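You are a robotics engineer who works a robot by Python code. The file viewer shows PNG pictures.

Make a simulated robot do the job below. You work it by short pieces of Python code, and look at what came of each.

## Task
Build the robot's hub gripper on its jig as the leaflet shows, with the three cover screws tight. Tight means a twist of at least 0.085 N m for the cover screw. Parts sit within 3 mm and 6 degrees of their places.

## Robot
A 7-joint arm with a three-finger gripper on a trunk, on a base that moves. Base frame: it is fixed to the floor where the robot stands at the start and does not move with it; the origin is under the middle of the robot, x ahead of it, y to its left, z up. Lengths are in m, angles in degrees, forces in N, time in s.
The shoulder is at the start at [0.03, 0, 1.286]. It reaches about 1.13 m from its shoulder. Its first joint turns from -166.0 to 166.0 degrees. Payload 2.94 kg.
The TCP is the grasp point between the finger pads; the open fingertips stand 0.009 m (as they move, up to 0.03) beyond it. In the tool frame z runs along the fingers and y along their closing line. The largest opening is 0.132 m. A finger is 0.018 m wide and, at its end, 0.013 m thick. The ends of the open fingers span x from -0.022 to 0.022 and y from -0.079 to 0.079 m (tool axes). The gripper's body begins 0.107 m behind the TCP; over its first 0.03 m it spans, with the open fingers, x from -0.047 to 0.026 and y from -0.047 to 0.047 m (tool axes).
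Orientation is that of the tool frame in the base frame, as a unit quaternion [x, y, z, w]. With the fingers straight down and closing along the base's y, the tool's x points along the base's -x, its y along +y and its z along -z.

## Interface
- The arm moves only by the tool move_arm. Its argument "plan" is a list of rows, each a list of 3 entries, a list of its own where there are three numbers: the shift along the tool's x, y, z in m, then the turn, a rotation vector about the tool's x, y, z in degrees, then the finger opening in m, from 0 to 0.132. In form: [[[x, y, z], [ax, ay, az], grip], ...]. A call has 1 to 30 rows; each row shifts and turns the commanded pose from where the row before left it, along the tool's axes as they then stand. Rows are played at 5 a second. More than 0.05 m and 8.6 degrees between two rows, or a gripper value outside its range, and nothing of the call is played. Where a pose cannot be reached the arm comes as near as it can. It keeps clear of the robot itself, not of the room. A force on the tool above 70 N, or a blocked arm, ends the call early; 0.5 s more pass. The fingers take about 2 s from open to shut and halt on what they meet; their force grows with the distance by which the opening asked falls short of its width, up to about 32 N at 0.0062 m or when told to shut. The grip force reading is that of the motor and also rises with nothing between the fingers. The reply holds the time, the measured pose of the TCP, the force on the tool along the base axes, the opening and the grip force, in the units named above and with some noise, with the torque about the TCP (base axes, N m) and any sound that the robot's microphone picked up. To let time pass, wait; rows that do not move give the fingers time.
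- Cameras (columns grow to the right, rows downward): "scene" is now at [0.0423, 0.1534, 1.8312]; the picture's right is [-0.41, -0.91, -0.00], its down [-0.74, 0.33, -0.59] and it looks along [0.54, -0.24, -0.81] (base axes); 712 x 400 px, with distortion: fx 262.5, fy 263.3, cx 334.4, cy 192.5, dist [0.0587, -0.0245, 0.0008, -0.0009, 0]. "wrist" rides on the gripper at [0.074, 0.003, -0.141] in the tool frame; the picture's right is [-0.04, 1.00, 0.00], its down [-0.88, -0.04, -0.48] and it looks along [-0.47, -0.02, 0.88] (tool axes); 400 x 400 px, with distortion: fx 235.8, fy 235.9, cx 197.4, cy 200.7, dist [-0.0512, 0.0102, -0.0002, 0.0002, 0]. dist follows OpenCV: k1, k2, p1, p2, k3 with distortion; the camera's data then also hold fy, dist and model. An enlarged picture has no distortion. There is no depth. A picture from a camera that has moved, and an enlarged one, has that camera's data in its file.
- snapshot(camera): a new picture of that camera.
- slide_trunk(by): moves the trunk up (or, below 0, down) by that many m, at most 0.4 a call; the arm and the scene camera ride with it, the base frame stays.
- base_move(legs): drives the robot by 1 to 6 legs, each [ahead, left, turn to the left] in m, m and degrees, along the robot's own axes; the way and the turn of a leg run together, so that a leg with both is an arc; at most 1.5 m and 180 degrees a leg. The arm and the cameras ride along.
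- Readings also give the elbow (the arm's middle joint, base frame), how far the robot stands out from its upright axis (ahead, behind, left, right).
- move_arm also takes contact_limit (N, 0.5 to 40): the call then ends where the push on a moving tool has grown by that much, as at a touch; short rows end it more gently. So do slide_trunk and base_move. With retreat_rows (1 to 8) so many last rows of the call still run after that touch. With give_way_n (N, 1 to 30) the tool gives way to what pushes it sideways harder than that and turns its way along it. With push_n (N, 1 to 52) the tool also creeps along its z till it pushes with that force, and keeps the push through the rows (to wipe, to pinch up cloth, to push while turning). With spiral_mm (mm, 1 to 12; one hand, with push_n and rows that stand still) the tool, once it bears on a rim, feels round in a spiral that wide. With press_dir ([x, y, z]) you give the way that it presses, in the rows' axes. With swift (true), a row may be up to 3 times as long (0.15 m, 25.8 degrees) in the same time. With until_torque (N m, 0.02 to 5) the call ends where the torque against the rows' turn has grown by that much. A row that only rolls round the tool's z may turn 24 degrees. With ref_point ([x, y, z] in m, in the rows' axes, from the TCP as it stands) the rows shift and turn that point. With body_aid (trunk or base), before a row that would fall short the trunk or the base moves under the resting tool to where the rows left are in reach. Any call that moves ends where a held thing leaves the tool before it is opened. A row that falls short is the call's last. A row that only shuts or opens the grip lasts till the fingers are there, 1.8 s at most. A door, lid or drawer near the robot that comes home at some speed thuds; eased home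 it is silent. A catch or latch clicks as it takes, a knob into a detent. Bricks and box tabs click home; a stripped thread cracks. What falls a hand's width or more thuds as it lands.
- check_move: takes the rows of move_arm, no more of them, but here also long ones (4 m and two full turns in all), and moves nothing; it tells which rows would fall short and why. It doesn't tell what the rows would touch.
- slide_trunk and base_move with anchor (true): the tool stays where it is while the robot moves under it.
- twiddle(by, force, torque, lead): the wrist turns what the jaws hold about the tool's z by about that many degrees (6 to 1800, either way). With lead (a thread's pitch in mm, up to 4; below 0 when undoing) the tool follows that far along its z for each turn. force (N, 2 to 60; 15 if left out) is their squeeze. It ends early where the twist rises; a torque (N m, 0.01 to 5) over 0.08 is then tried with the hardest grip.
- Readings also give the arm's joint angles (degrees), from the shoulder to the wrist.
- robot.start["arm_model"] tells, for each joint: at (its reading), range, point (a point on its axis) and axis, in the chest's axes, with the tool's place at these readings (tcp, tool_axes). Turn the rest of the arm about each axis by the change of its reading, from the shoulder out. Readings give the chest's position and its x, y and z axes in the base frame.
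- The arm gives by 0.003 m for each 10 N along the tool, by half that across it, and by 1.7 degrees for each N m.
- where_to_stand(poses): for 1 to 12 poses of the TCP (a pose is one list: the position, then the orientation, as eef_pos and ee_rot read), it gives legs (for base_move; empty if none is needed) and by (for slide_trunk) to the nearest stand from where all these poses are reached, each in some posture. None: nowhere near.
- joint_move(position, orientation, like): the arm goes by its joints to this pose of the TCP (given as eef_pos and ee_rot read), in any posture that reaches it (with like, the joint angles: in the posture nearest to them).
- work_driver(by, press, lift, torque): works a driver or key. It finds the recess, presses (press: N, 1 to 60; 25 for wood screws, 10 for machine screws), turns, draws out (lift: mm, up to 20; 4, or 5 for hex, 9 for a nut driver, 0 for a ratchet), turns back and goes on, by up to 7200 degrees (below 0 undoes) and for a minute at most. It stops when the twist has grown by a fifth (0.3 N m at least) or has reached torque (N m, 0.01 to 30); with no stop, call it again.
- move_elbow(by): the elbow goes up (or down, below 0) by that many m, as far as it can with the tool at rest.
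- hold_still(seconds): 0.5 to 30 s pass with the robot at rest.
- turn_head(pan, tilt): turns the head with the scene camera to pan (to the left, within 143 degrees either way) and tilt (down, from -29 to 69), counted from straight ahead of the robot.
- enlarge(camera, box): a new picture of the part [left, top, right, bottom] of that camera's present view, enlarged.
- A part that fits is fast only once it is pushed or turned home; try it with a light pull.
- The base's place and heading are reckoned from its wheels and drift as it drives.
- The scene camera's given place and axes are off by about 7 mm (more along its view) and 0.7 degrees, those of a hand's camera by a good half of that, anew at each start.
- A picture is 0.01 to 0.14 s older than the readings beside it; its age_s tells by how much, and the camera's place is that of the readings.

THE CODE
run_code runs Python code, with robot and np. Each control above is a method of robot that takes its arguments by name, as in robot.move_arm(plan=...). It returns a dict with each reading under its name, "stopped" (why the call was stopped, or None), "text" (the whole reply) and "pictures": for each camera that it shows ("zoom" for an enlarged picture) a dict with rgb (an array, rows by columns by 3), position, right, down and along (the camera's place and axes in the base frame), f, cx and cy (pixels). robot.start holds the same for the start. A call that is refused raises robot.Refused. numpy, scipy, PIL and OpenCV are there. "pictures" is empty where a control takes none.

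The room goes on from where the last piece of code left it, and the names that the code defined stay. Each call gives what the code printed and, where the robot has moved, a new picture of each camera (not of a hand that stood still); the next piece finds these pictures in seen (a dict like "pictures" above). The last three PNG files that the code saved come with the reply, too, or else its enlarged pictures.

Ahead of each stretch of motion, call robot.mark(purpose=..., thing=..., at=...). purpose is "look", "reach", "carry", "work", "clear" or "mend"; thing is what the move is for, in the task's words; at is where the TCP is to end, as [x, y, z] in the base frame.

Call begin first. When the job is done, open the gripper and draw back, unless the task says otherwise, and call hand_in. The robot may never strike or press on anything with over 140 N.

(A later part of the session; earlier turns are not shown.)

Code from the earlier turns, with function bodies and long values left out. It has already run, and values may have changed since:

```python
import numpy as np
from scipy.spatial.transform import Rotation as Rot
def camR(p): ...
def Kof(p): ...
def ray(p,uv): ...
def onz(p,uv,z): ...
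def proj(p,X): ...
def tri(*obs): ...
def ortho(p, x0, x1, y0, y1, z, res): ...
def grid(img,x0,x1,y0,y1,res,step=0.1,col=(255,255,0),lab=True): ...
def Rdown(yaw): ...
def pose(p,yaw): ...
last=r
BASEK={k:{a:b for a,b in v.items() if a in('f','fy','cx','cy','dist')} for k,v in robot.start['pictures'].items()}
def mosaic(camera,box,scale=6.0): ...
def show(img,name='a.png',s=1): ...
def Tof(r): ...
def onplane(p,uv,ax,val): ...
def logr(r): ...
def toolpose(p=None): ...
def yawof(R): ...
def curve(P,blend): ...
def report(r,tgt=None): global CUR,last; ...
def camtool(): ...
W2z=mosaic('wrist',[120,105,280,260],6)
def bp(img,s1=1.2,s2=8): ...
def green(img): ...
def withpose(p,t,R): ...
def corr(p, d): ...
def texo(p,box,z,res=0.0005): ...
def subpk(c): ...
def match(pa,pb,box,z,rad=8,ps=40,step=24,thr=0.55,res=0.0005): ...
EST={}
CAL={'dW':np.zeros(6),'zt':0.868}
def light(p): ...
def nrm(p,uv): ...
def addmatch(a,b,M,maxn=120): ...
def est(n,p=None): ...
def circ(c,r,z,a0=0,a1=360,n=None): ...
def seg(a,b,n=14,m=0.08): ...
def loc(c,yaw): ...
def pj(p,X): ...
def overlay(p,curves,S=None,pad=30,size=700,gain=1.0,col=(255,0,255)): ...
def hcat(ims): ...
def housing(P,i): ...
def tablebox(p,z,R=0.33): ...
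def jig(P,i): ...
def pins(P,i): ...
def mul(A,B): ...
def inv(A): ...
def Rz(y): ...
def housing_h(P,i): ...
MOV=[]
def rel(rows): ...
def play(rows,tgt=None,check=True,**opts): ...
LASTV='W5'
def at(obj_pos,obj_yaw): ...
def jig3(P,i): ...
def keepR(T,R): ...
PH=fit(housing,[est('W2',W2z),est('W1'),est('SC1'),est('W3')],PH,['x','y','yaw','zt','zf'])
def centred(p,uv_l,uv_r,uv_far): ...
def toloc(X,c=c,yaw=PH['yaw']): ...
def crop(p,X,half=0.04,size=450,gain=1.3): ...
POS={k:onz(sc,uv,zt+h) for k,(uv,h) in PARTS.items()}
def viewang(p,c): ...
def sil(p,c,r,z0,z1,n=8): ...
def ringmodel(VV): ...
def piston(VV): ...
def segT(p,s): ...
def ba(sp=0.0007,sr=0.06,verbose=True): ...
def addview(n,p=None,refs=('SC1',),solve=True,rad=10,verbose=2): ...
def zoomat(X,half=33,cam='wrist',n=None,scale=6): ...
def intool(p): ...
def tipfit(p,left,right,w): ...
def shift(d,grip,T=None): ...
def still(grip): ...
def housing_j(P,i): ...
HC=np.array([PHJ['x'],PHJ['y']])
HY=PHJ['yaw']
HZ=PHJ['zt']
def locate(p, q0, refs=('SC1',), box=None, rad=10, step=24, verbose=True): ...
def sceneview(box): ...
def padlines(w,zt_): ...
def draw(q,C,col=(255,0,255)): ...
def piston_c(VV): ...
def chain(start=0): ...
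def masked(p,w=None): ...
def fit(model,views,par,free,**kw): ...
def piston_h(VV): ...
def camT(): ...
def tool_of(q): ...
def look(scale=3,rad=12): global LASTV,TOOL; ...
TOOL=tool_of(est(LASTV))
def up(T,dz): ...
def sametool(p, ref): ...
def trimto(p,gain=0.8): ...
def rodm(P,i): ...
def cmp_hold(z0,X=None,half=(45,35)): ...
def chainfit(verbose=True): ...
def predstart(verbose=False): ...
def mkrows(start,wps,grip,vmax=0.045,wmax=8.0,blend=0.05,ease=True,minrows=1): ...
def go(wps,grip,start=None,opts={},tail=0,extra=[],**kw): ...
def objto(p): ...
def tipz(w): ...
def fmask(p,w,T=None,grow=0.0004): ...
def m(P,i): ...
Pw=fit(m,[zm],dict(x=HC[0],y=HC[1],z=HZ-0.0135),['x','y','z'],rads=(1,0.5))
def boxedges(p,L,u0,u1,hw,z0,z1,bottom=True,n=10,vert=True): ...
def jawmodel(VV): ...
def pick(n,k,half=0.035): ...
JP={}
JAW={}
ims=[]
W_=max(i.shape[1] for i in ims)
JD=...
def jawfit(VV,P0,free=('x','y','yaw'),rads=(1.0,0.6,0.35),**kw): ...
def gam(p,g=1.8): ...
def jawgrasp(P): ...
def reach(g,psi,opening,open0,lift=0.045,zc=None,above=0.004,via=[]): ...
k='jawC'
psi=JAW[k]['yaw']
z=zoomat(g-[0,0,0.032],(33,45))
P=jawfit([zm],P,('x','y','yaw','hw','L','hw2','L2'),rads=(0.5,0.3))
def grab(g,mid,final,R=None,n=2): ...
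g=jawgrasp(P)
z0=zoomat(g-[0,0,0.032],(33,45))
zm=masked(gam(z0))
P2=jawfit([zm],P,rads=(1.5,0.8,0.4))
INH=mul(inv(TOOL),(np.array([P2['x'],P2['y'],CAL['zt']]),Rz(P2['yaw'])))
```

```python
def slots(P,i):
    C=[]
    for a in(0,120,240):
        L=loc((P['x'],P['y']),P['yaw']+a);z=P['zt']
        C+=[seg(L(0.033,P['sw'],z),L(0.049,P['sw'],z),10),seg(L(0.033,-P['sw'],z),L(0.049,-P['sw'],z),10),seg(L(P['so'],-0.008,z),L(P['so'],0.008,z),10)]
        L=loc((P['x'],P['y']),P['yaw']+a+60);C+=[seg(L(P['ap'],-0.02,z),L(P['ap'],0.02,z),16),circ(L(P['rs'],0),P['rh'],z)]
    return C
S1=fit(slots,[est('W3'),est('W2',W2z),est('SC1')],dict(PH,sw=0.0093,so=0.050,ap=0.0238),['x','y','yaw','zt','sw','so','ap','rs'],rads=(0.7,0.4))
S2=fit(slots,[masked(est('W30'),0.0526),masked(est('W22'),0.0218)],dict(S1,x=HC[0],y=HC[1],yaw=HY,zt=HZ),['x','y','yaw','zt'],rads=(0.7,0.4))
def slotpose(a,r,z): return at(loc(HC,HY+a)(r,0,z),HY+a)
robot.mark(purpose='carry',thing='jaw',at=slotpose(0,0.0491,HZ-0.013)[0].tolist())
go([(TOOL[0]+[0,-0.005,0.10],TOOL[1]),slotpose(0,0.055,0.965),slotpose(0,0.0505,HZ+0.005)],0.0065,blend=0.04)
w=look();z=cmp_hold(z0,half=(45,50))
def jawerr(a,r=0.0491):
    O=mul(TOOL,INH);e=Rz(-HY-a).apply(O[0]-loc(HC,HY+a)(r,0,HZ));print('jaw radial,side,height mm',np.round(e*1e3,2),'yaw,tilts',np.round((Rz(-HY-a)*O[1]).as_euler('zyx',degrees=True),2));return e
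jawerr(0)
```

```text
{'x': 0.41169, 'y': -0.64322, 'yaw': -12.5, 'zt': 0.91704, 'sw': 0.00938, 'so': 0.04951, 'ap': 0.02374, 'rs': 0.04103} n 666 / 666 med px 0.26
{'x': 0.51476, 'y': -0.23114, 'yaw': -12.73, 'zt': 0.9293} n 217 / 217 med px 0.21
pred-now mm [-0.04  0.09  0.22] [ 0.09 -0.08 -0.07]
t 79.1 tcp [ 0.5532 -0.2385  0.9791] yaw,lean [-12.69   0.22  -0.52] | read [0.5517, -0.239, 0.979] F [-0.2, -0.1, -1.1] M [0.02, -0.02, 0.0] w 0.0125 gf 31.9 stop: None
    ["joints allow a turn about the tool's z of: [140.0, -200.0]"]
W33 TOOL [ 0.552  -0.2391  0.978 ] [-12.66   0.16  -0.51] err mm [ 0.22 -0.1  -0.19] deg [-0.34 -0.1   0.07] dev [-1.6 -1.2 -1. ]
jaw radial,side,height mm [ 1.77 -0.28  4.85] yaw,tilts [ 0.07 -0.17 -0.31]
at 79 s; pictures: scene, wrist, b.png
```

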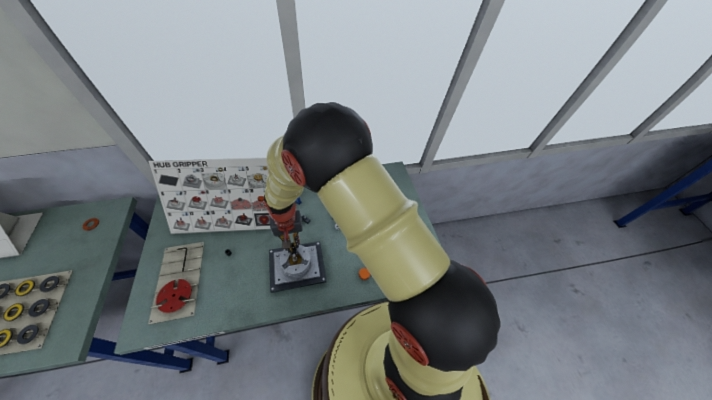

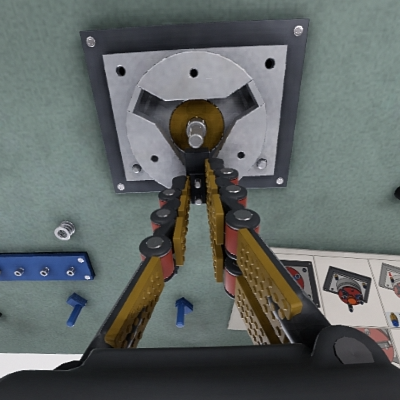

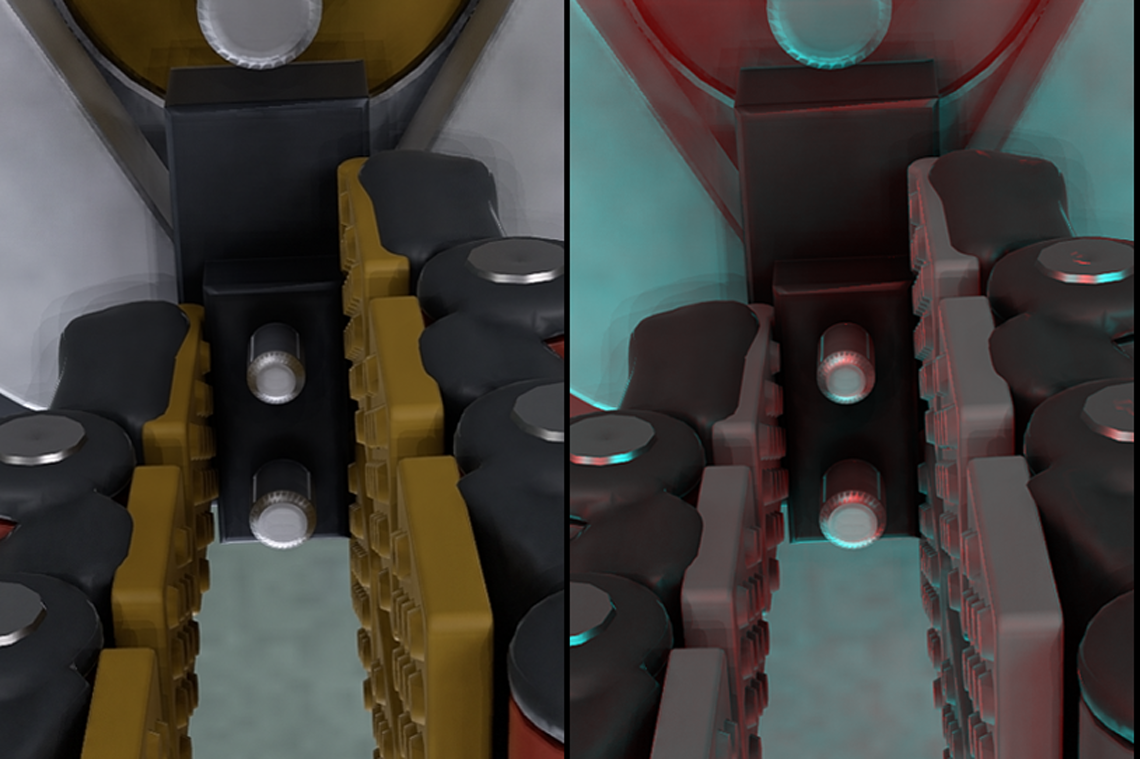

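```python
zz=masked(zoomat([*HC,HZ],(70,60)))
S2=fit(slots,[zz,masked(est('W30'),0.0526),masked(est('W22'),0.0218)],S2,['x','y','yaw','zt'],rads=(0.7,0.4))
VV=[zz,masked(est('W30'),0.0526)]
def m(P,i):
    c=(P['x'],P['y']);a=viewang(VV[i],c);return [circ(c,P['R'],P['z'],a+45,a+140,40),circ(c,P['R'],P['z'],a-140,a-60,40)]
Pw=fit(m,VV,dict(x=HC[0],y=HC[1],z=HZ-0.0135,R=0.0222),['x','y','z','R'],rads=(0.7,0.4));print('washer top below housing top',S2['zt']-Pw['z'])
HC=np.array([S2['x'],S2['y']]);HY=S2['yaw']
def jawto(a,r,dz): return objto(loc(HC,HY+a)(r,0,HZ+dz))
go([jawto(0,0.0487,0.002),jawto(0,0.0487,-0.0145)],0.0065,vmax=0.0016,blend=0.001,ease=False,opts=dict(contact_limit=6))
w=look();z=cmp_hold(z0,half=(45,50));jawerr(0,0.0487)
```

```text
{'x': 0.51483, 'y': -0.23113, 'yaw': -12.75, 'zt': 0.92931} n 377 / 385 med px 0.35
{'x': 0.51468, 'y': -0.23098, 'z': 0.91512, 'R': 0.02211} n 157 / 157 med px 0.14
washer top below housing top 0.014196150092156912
pred-now mm [-0.18  0.17  0.36] [ 0.3   0.09 -0.07]
t 81.9 tcp [ 0.5496 -0.238   0.9604] yaw,lean [-12.65   0.17  -0.55] | read [0.5493, -0.2395, 0.9613] F [1.3, -3.2, 0.0] M [-0.03, 0.01, 0.0] w 0.0125 gf 31.3 stop: None
    ["joints allow a turn about the tool's z of: [140.0, -200.0]"]
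W34 TOOL [ 0.5504 -0.2383  0.9604] [-12.7    0.16  -0.57] err mm [0.59 0.23 1.8 ] deg [-0.36 -0.09  0.04] dev [ 0.3 -0.8  0.2]
jaw radial,side,height mm [  0.53   0.31 -12.7 ] yaw,tilts [ 0.07 -0.18 -0.37]
at 82 s; pictures: scene, wrist, b.png
```

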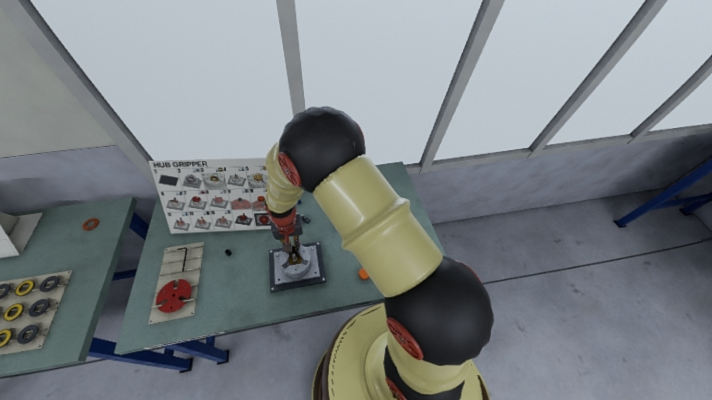

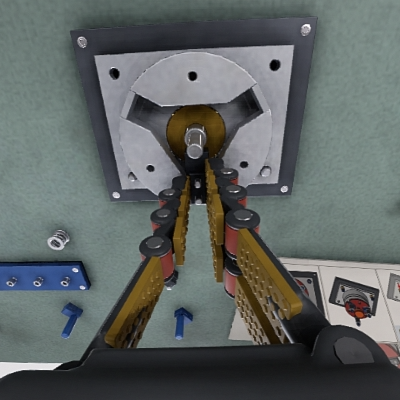

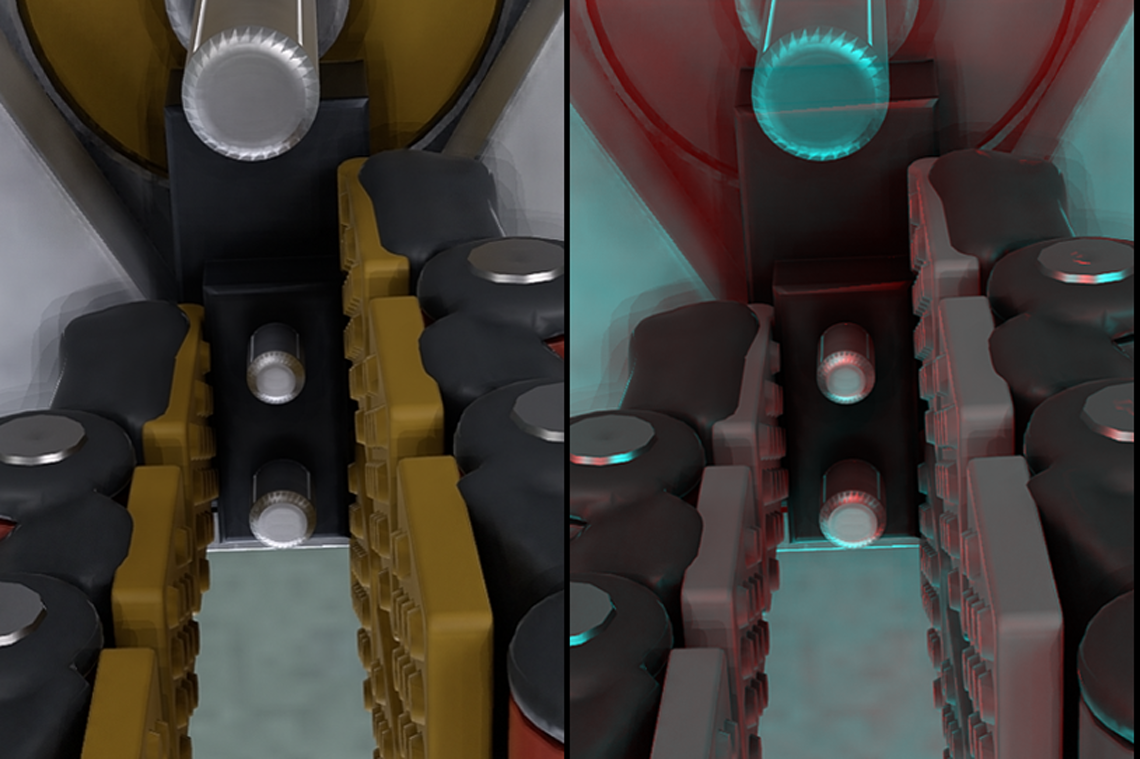

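```python
MOV[-1]['loaded']=True
def release(w,thing):
    robot.mark(purpose='clear',thing=thing,at=(TOOL[0]+[0,0,0.04]).tolist());return play([still(w)])
release(0.022,'jaw')
k='jawA';psi=JAW[k]['yaw']+180;g=jawgrasp(JAW[k])
robot.mark(purpose='reach',thing='jaw',at=g.tolist())
reach(g,psi,0.028,0.022,lift=0.05)
w=look();z=zoomat(g-[0,0,0.032],(33,45));zm=masked(gam(z));P=jawfit([zm],dict(JAW[k],**{q:JD[q] for q in JD}));show(overlay(zm,fit.curves(0),S=1.6,pad=60),'a.png')
s=sceneview([265,230,400,300]);show(crop(s,np.array([*HC,HZ]),0.08,700,1.4),'b.png')
```

```text
t 82.9 tcp [ 0.55   -0.2385  0.9599] yaw,lean [-12.61   0.11  -0.32] | read [0.5491, -0.2392, 0.961] F [-0.1, -0.1, 2.0] M [0.07, 0.06, -0.01] w 0.0217 gf 0.0 stop: None
    ['mean force: [-0.51, -1.27, 1.92]', "joints allow a turn about the tool's z of: [140.0, -200.0]"]
pred-now mm [-0.37 -0.09 -1.12] [ 0.36  0.09 -0.04]
t 87.2 tcp [ 0.7193 -0.6748  0.9089] yaw,lean [19.53  0.12  0.07] | read [0.7194, -0.6754, 0.9092] F [-0.3, -0.8, 0.2] M [-0.01, 0.0, 0.02] w 0.0276 gf 0.0 stop: None
    ["joints allow a turn about the tool's z of: [210.0, -120.0]"]
W35 TOOL [ 0.7208 -0.6748  0.9085] [19.56  0.04  0.04] err mm [-1.2   0.15  0.54] deg [ 0.04 -0.04  0.15] dev [ 0.9 -1.4 -0.1]
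{'x': 0.70987, 'y': -0.67913, 'yaw': -160.68} n 166 / 166 med px 0.65
located n 311 med mm 0.031 shift [ 0.58 -0.79  0.22]
at 87 s; pictures: scene, wrist, a.png, b.png
```

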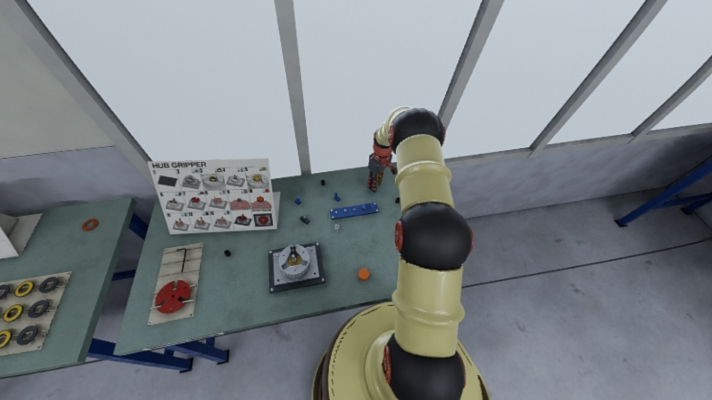

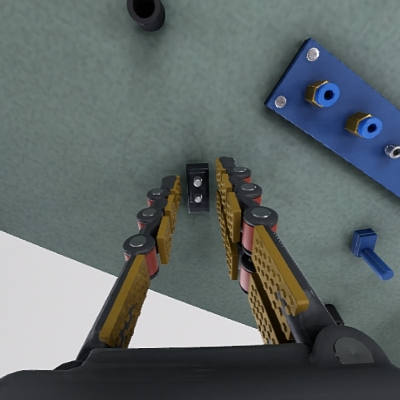

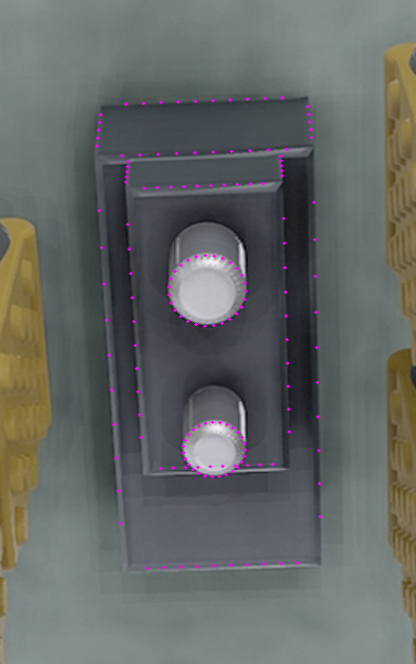

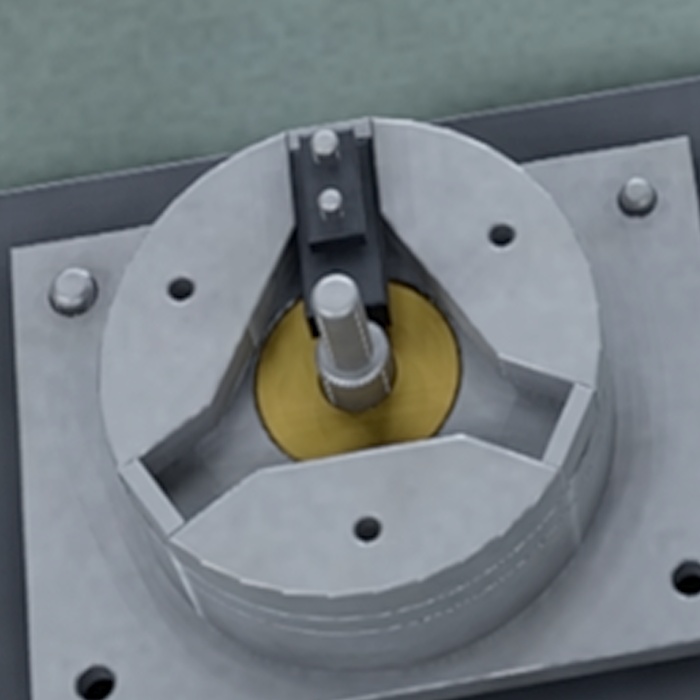

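```python
def jawgrab(P):
    global INH,z0
    g=jawgrasp(P);grab(g,0.023,0.0065)
    w=look();z0=zoomat(g-[0,0,0.032],(33,45));zm=masked(gam(z0));P2=jawfit([zm],P,rads=(1.5,0.8,0.4))
    INH=mul(inv(TOOL),(np.array([P2['x'],P2['y'],CAL['zt']]),Rz(P2['yaw'])));print('in hand',INH[0],P2['yaw']-yawof(TOOL[1])[0]);show(overlay(zm,fit.curves(0),S=1.6,pad=100),'a.png')
    assert abs(last['width']-0.0125)<0.001 and abs(INH[0][1])<0.001
def jawcarry(a):
    robot.mark(purpose='carry',thing='jaw',at=slotpose(a,0.0487,HZ-0.013)[0].tolist())
    go([(TOOL[0]+[0,0,0.10],TOOL[1]),slotpose(a,0.053,0.968),slotpose(a,0.0495,HZ+0.005)],0.0065,blend=0.04)
    w=look();z=cmp_hold(z0,half=(45,50));jawerr(a,0.0487)
jawgrab(P);jawcarry(240)
```

```text
pred-now mm [ 0.61 -0.08 -0.5 ] [-0.04  0.03 -0.14]
t 88.5 tcp [ 0.7221 -0.6751  0.9057] yaw,lean [19.58 -0.2   0.15] | read [0.7226, -0.6753, 0.9039] F [-0.3, 0.4, 1.4] M [0.01, 0.02, 0.02] w 0.0125 gf 19.7 stop: None
    ["joints allow a turn about the tool's z of: [210.0, -120.0]"]
W36 TOOL [ 0.7229 -0.6745  0.905 ] [19.56 -0.17  0.2 ] err mm [0.72 0.38 1.02] deg [0.21 0.18 0.15] dev [-0.1 -0.9 -0.6]
{'x': 0.71009, 'y': -0.67911, 'yaw': -160.34} n 107 / 109 med px 0.83
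in hand [ 0.0135 -0.0003  0.0464] -179.90509719115468
pred-now mm [-0.06 -0.06 -0.2 ] [-0.19 -0.17 -0.13]
t 93.2 tcp [ 0.4924 -0.259   0.979 ] yaw,lean [47.17 -0.08 -0.03] | read [0.4917, -0.2582, 0.9798] F [-0.2, -0.2, -1.7] M [0.01, 0.0, -0.03] w 0.0125 gf 20.1 stop: None
    ["joints allow a turn about the tool's z of: [200.0, -140.0]"]
W37 TOOL [ 0.4914 -0.2577  0.9793] [47.15 -0.09 -0.01] err mm [ 1.01 -0.22 -0.64] deg [-0.11 -0.15 -0.01] dev [-1.5 -0.9  0.5]
jaw radial,side,height mm [0.25 1.04 4.36] yaw,tilts [-0.01  0.02  0.19]
at 93 s; pictures: scene, wrist, a.png, b.png
```

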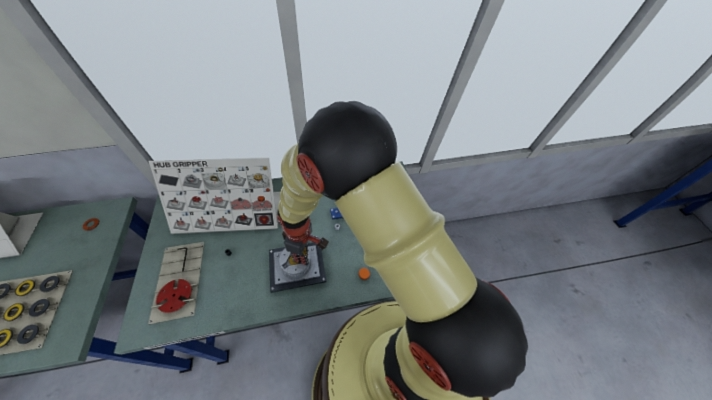

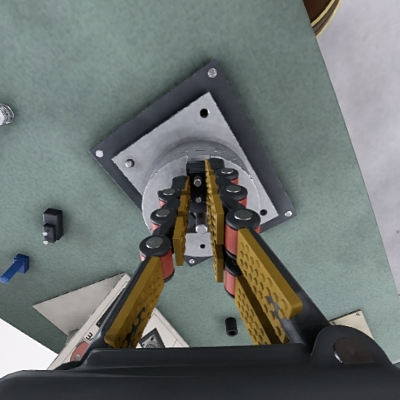

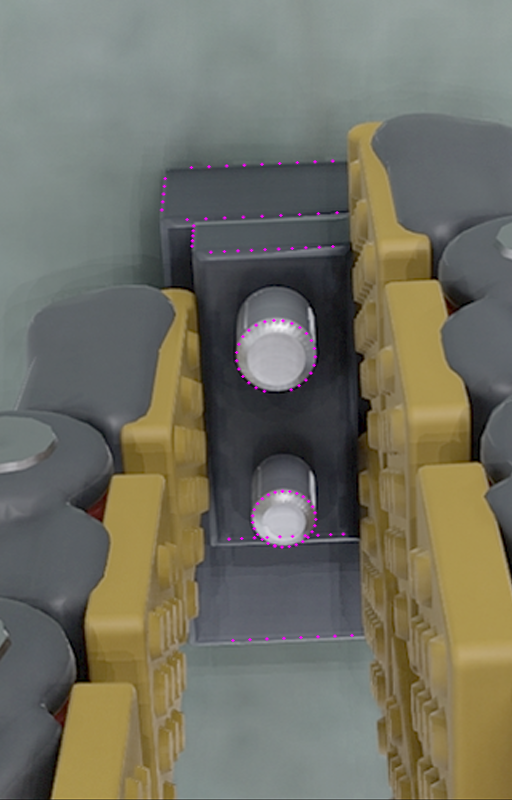

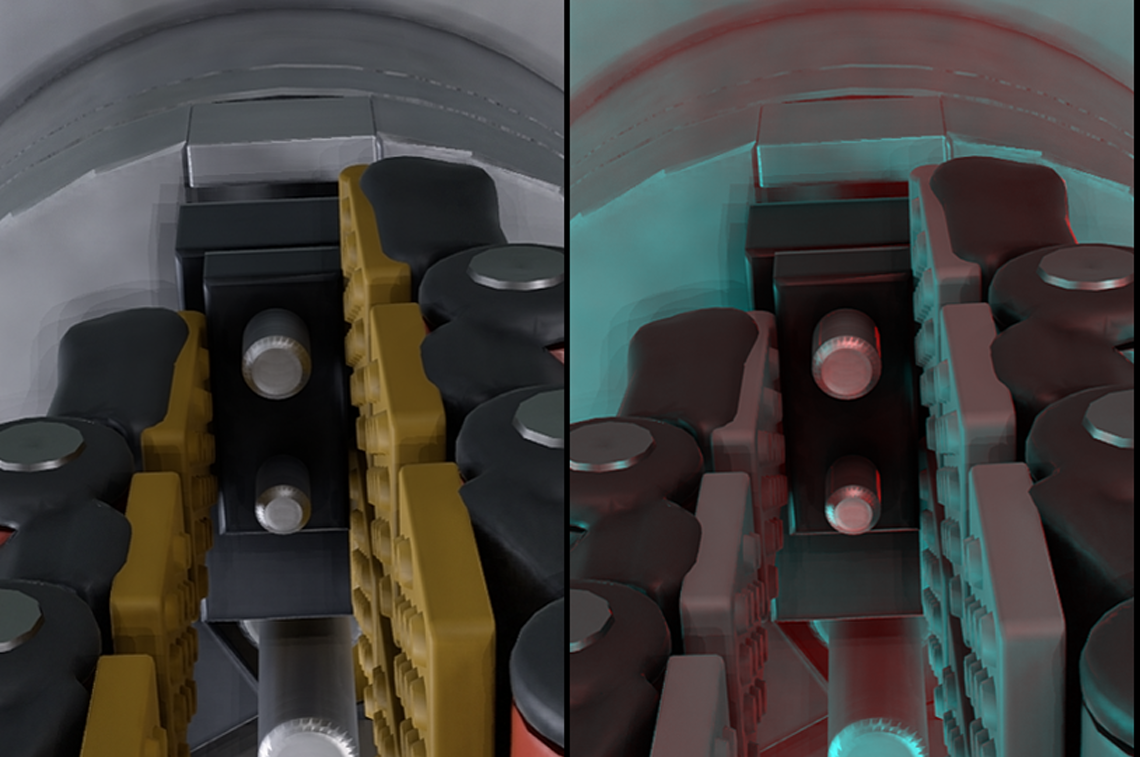

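```python
def jawrefit():
    global INH
    O=mul(TOOL,INH);c=loc(O[0],O[1].as_euler('zyx',degrees=True)[0])(-0.015,0,O[0][2]+0.015)
    zm=masked(gam(zoomat(c,(33,45))));P=jawfit([zm],dict(JD,x=O[0][0],y=O[0][1],yaw=O[1].as_euler('zyx',degrees=True)[0],z0=O[0][2]),rads=(0.6,0.35))
    d=np.array([P['x'],P['y'],O[0][2]])-O[0];print('in-hand change mm',np.round(d*1e3,2))
    INH=mul(inv(TOOL),(O[0]+d,Rz(P['yaw']-O[1].as_euler('zyx',degrees=True)[0])*O[1]))
def jawinsert(a):
    jawrefit();e=jawerr(a,0.0487)
    if abs(e[1])>0.0006 or abs(e[0])>0.0008:
        go([jawto(a,0.0487,0.0018)],0.0065,vmax=0.0011,ease=False);look();e=jawerr(a,0.0487)
    go([jawto(a,0.0487,min(e[2]-0.0003,0.002)),jawto(a,0.0487,-0.0142)],0.0065,vmax=0.0016,blend=0.0005,ease=False,opts=dict(contact_limit=6))
    w=look();MOV[-1]['loaded']=True;z=cmp_hold(z0,half=(45,50));return jawerr(a,0.0487)
e=jawinsert(240)
```

```text
{'x': 0.48224, 'y': -0.26782, 'yaw': -132.66} n 100 / 100 med px 0.65
in-hand change mm [-0.12 -0.04  0.  ]
jaw radial,side,height mm [0.36 0.97 4.36] yaw,tilts [0.08 0.02 0.19]
pred-now mm [-0.59  0.07  0.11] [0.1  0.13 0.01]
t 94.2 tcp [ 0.4911 -0.2587  0.9761] yaw,lean [47.2   0.   -0.06] | read [0.49, -0.2571, 0.9768] F [0.6, -0.2, -1.4] M [0.0, -0.01, -0.04] w 0.0125 gf 20.3 stop: None
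    ["joints allow a turn about the tool's z of: [200.0, -140.0]"]
W38 TOOL [ 0.4912 -0.2562  0.9762] [47.12 -0.06 -0.05] err mm [ 0.26  0.57 -0.58] deg [-0.14 -0.16 -0.04] dev [-0.4  0.4  0.2]
jaw radial,side,height mm [-0.59 -0.17  1.23] yaw,tilts [0.05 0.02 0.23]
pred-now mm [-0.08 -0.08  0.08] [0.12 0.15 0.04]
t 96.6 tcp [ 0.4893 -0.2587  0.9616] yaw,lean [47.19  0.04 -0.06] | read [0.4908, -0.2582, 0.9629] F [1.2, -2.3, 2.6] M [-0.04, -0.02, 0.0] w 0.0125 gf 20.3 stop: None
    ["joints allow a turn about the tool's z of: [200.0, -140.0]"]
W39 TOOL [ 0.4902 -0.2568  0.9621] [47.16  0.03 -0.07] err mm [-0.75 -0.05  1.38] deg [-0.14 -0.24  0.  ] dev [ 0.3 -0.2  0.7]
jaw radial,side,height mm [  0.51  -0.44 -12.83] yaw,tilts [0.09 0.06 0.31]
at 97 s; pictures: scene, wrist, b.png
```

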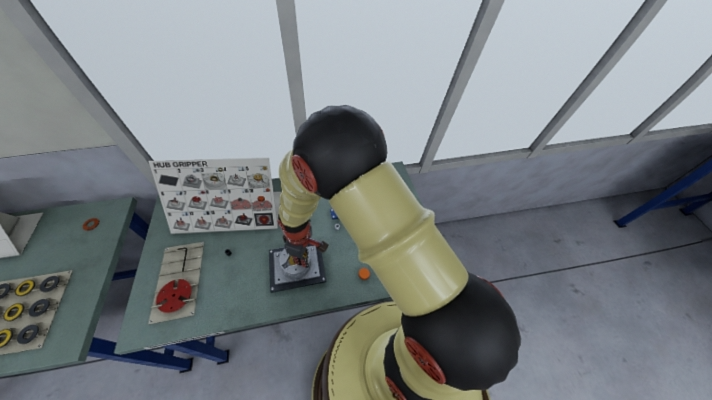

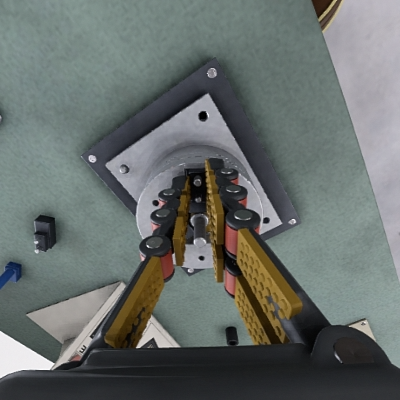

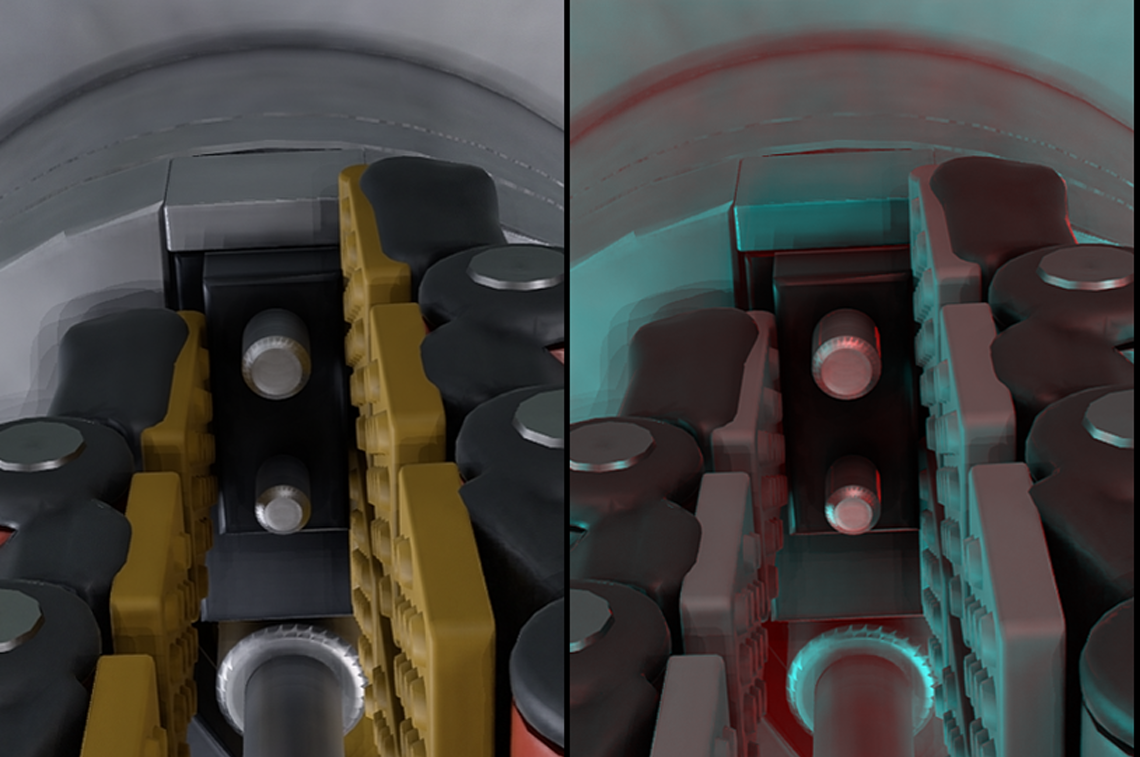

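```python
release(0.022,'jaw')
k='jawB';psi=JAW[k]['yaw'];g=jawgrasp(JAW[k])
robot.mark(purpose='reach',thing='jaw',at=g.tolist())
reach(g,psi,0.028,0.022,lift=0.058)
w=look();z=zoomat(g-[0,0,0.032],(33,45));zm=masked(gam(z));P=jawfit([zm],dict(JAW[k],**{q:JD[q] for q in JD}));show(overlay(zm,fit.curves(0),S=1.6,pad=60),'a.png')
```

```text
t 98.2 tcp [ 0.4901 -0.2577  0.9631] yaw,lean [47.12  0.   -0.26] | read [0.4887, -0.2573, 0.9617] F [-0.2, -0.3, 0.2] M [-0.01, -0.02, 0.02] w 0.0219 gf 0.1 stop: None
    ['mean force: [1.26, -1.07, -0.13]', "joints allow a turn about the tool's z of: [200.0, -140.0]"]
pred-now mm [ 0.36 -0.04 -0.85] [ 0.14  0.24 -0.  ]
t 100.9 tcp [ 0.6952 -0.3244  0.906 ] yaw,lean [30.47 -0.31 -0.27] | read [0.6946, -0.3238, 0.9079] F [0.3, -0.1, 0.3] M [-0.02, -0.03, 0.03] w 0.0279 gf 0.0 stop: None
    ["joints allow a turn about the tool's z of: [190.0, -140.0]"]
W40 TOOL [ 0.6961 -0.3237  0.9061] [30.45 -0.31 -0.2 ] err mm [-0.38 -0.28 -1.86] deg [-0.2   0.31 -0.18] dev [ 0.1 -1.2  0.3]
{'x': 0.70739, 'y': -0.31665, 'yaw': 30.76} n 158 / 166 med px 0.4
at 101 s; pictures: scene, wrist, a.png
```

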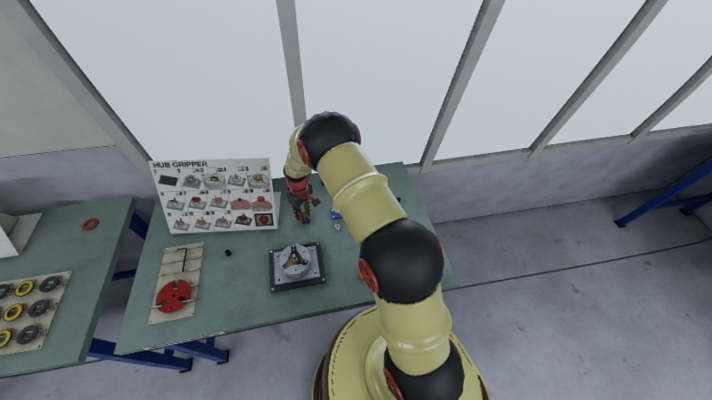

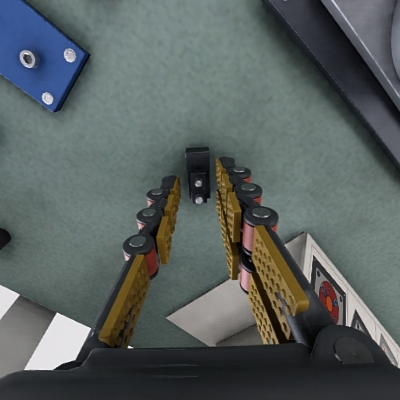

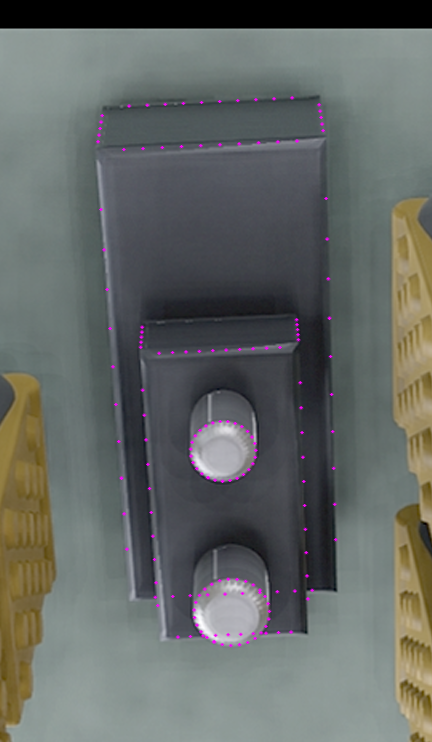

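```python
jawgrab(P);a=120
robot.mark(purpose='carry',thing='jaw',at=slotpose(a,0.0487,HZ-0.013)[0].tolist())
go([(TOOL[0]+[0,0,0.118],TOOL[1]),slotpose(a,0.053,0.98),slotpose(a,0.0495,HZ+0.005)],0.0065,blend=0.035)
w=look();z=cmp_hold(z0,half=(45,50));jawerr(a,0.0487)
```

```text
pred-now mm [0.31 0.12 0.84] [ 0.18 -0.28  0.17]
t 102.3 tcp [ 0.6962 -0.3234  0.9041] yaw,lean [30.38  0.02 -0.07] | read [0.6945, -0.324, 0.9036] F [0.0, 0.0, -0.7] M [-0.01, -0.07, -0.04] w 0.0124 gf 18.9 stop: None
    ["joints allow a turn about the tool's z of: [190.0, -140.0]"]
W41 TOOL [ 0.6961 -0.3231  0.9036] [30.43 -0.08 -0.05] err mm [-0.15  0.17 -0.34] deg [-0.02  0.06 -0.2 ] dev [-0.6 -1.5 -0.2]
{'x': 0.7072, 'y': -0.31688, 'yaw': 30.38} n 120 / 123 med px 0.52
in hand [-0.0128 -0.0003  0.045 ] -0.047219274157800584
pred-now mm [ 0.06 -0.03  0.13] [-0.   -0.05  0.19]
t 104.5 tcp [ 0.6254 -0.2774  1.0256] yaw,lean [58.19 -0.01  0.13] | read [0.6273, -0.2804, 1.0249] F [0.7, -0.5, -1.1] M [0.04, 0.05, 0.01] w 0.0003 gf 2.6 stop: stopped in row 9: the held thing left the tool; the commanded pose is now the measured one
    ["joints allow a turn about the tool's z of: [220.0, -120.0]", 'heard: thud', 'stopped in row 9: the held thing left the tool; the commanded pose is now the measured one']
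W42 TOOL [ 0.6252 -0.2768  1.0245] [58.12 -0.14  0.13] err mm [121.55 -80.64  45.92] deg [  0.16   0.17 -49.18] dev [-0.3 -1.7 -0.9]
jaw radial,side,height mm [-116.69 -101.72   50.95] yaw,tilts [-49.18  -0.22   0.02]
at 105 s; pictures: scene, wrist, a.png, b.png
```

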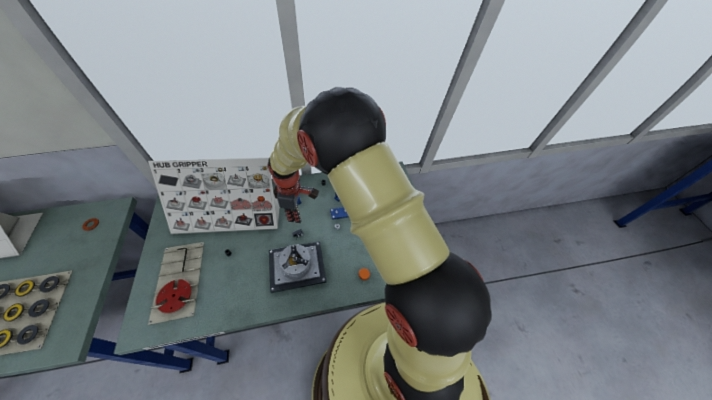

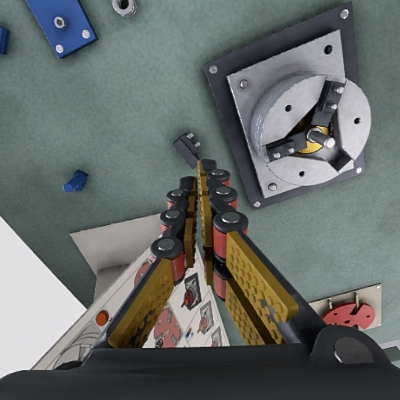

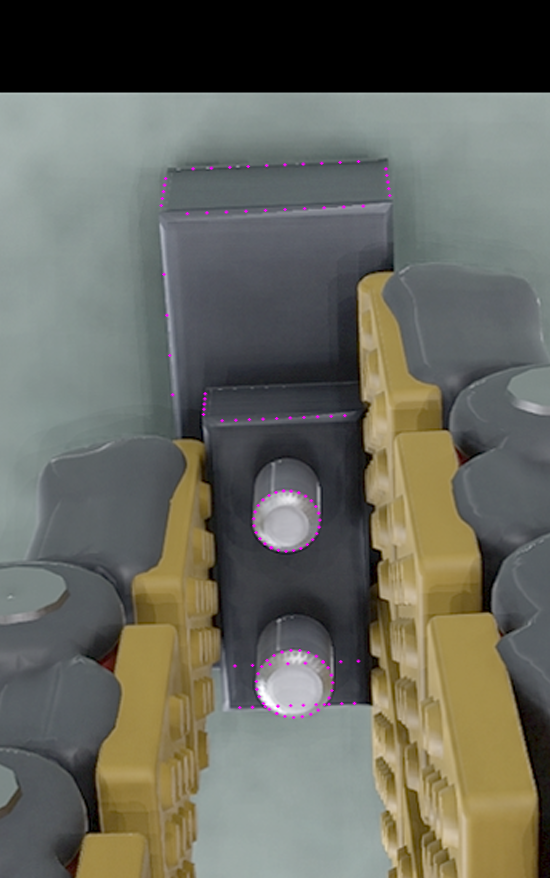

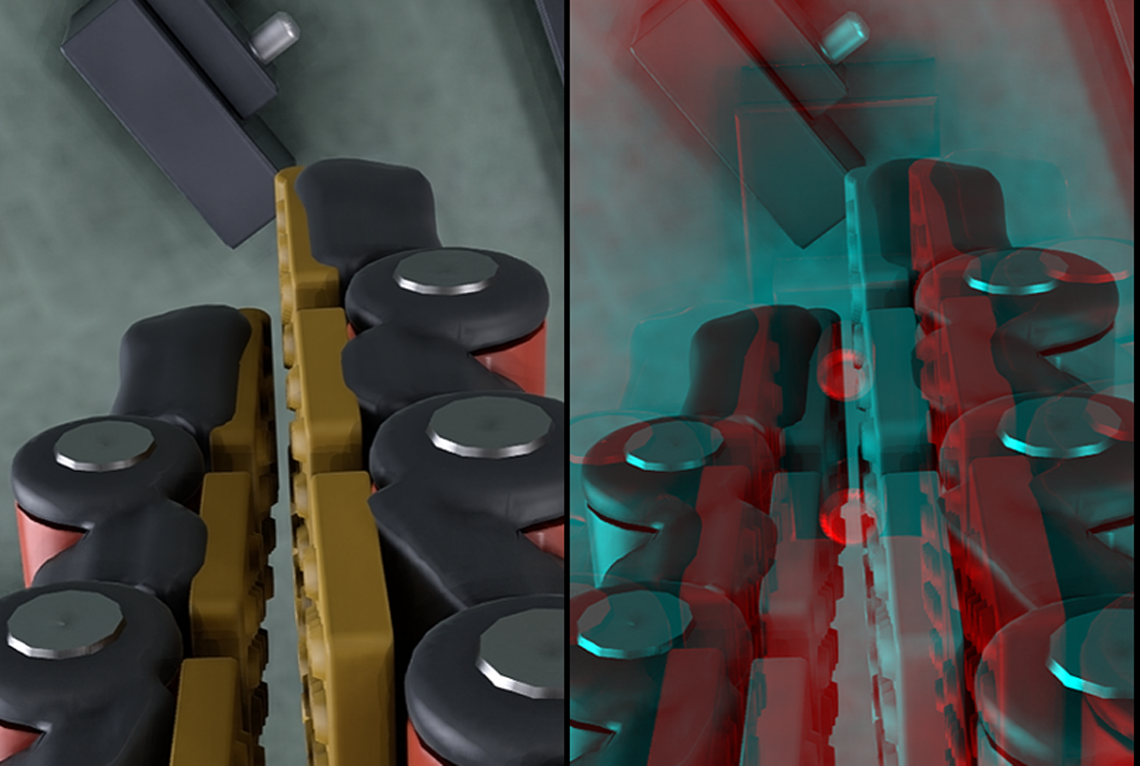

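```python
MOV[-1]['rebase']=True;MOV[-1]['tgt']=None
w=est(LASTV);X0=onz(w,proj(withpose(dict(w,**BASEK['wrist']),w['position'],camR(w)),mul(TOOL,(np.array([0,0,0.15]),Rz(0)))[0]),0.87) 
q=dict(w);q.update(BASEK['wrist']);X0=onz(q,(187,149),0.872);print(X0)
z=zoomat(X0,(33,33));s=sceneview([150,150,400,300])
ca=crop(z,X0,0.04,700,1.8);cs=crop(s,X0,0.04,700,1.8)
show(hcat([ca['rgb'],cs['rgb']]),'a.png')
o1=ortho(s,0.35,0.95,-0.6,0.3,CAL['zt'],0.0008);o0=ortho(est('SC1'),0.35,0.95,-0.6,0.3,CAL['zt'],0.0008)
show(grid(o1,0.35,0.95,-0.6,0.3,0.0008),'b.png')
for nm,a in(('leaflet corners then',onz(est('SC1'),[(890,462),(291,487)],CAL['zt'])),): print(nm,a)
```

```text
[ 0.6393 -0.2798  0.872 ]
located n 675 med mm 0.06 shift [ 0.65 -0.13 -0.07]
leaflet corners then [[ 0.6973 -0.2079  0.8586]
 [ 0.844   0.1881  0.8586]]
at 105 s; pictures: a.png, b.png
```

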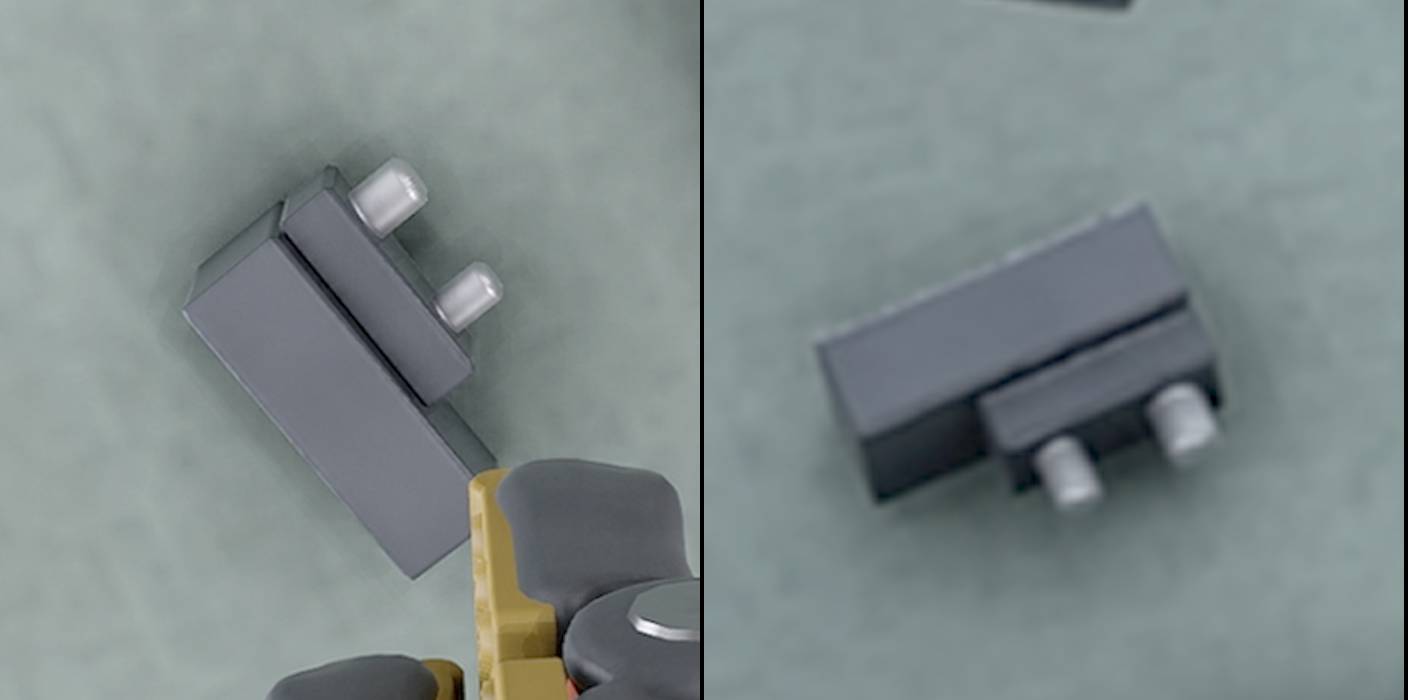

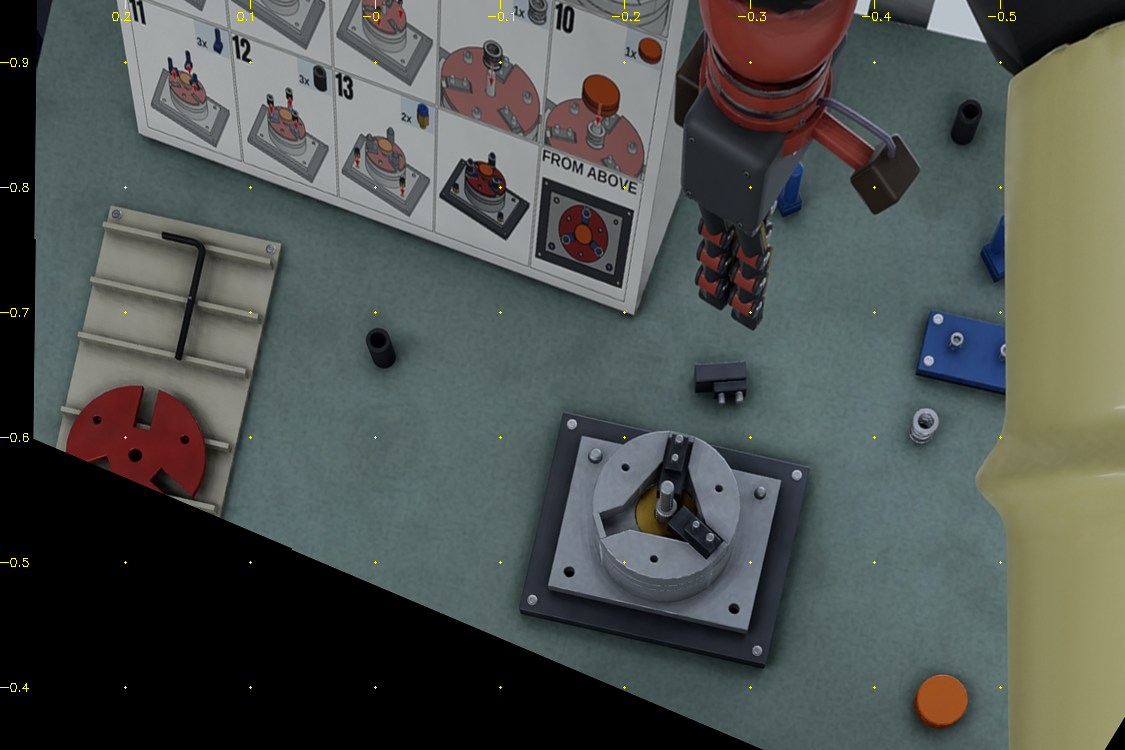

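```python
zt=CAL['zt']
def lying(VV):
    def m(P,i):
        L=loc((P['x'],P['y']),P['yaw']);zt_=zt+2*JD['hw'];zb=zt+JD['hw']+JD['hw2'];h,h2=JD['h'],JD['h2']
        # +u outward, pins toward -v
        return [seg(L(0,0,zt_),L(-JD['L'],0,zt_),24),seg(L(0,0,zt_),L(0,-h,zt_)),seg(L(-JD['L'],0,zt_),L(-JD['L'],-h,zt_)),seg(L(0,-h,zt_),L(-JD['L'],-h,zt_),24),seg(L(0,-h2,zb),L(-JD['L2'],-h2,zb))]
    return m
A_=onz(ca,[(186,314),(413,579),(279,236)],zt+0.0179);print(A_)
d=A_[0]-A_[1];PL=dict(x=A_[0][0],y=A_[0][1],yaw=np.degrees(np.arctan2(d[1],d[0])))
cam=masked(ca,0.0003);PL=fit(lying(0),[cam,cs],PL,['x','y','yaw'],rads=(0.8,0.4),minG=1);show(hcat([overlay(cam,fit.curves(0),size=500),overlay(cs,fit.curves(1),size=500)]),'a.png')
def lypose(PL,th=20):
    L=loc((PL['x'],PL['y']),PL['yaw']);tip=L(-JD['L']/2,-0.0048,zt+0.0084)
    R=Rz(PL['yaw']+90)*Rot.from_euler('y',-th,degrees=True)*Rdown(0)
    return tip-R.apply([0,0,0.032]),R
G=lypose(PL);print(G[0],G[1].apply([0,0,1]),G[1].apply([1,0,0]))
SD=np.array([0.47,-0.47]);Rs=Rz(PL['yaw']+90-70)*Rot.from_euler('y',42,degrees=True)*Rdown(0)
Gs=(np.r_[SD,zt+0.0157]-Rs.apply([0,0,0.032]),Rs);print(Gs[0],Rs.apply([0,0,1]))
rows=mkrows(TOOL,[(G[0]-G[1].apply([0,0,0.05]),G[1]),G],0.055);print(len(rows),robot.check_move(plan=rows)['text'])
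rows2=[[[*G[1].inv().apply([0,0,0])],[0,0,0],0.0]]
big_=mkrows(TOOL,[G,(G[0]+[0,0,0.05],G[1]),(Gs[0]+[0,0,0.04],Gs[1]),Gs],0.055,vmax=0.09,wmax=16,ease=False);print(len(big_),robot.check_move(plan=big_)['text'])
```

```text
[[ 0.6508 -0.2942  0.8765]
 [ 0.648  -0.255   0.8765]
 [ 0.6374 -0.2952  0.8765]]
{'x': 0.65027, 'y': -0.2948, 'yaw': -86.15} n 156 / 169 med px 1.15
[ 0.6332 -0.2761  0.8971] [ 0.3413  0.0229 -0.9397] [-0.9376 -0.063  -0.342 ]
[ 0.4787 -0.4896  0.8981] [-0.2705  0.612  -0.7431]
13 every row is in reach
11 every row is in reach
at 105 s; pictures: scene, wrist, a.png
```

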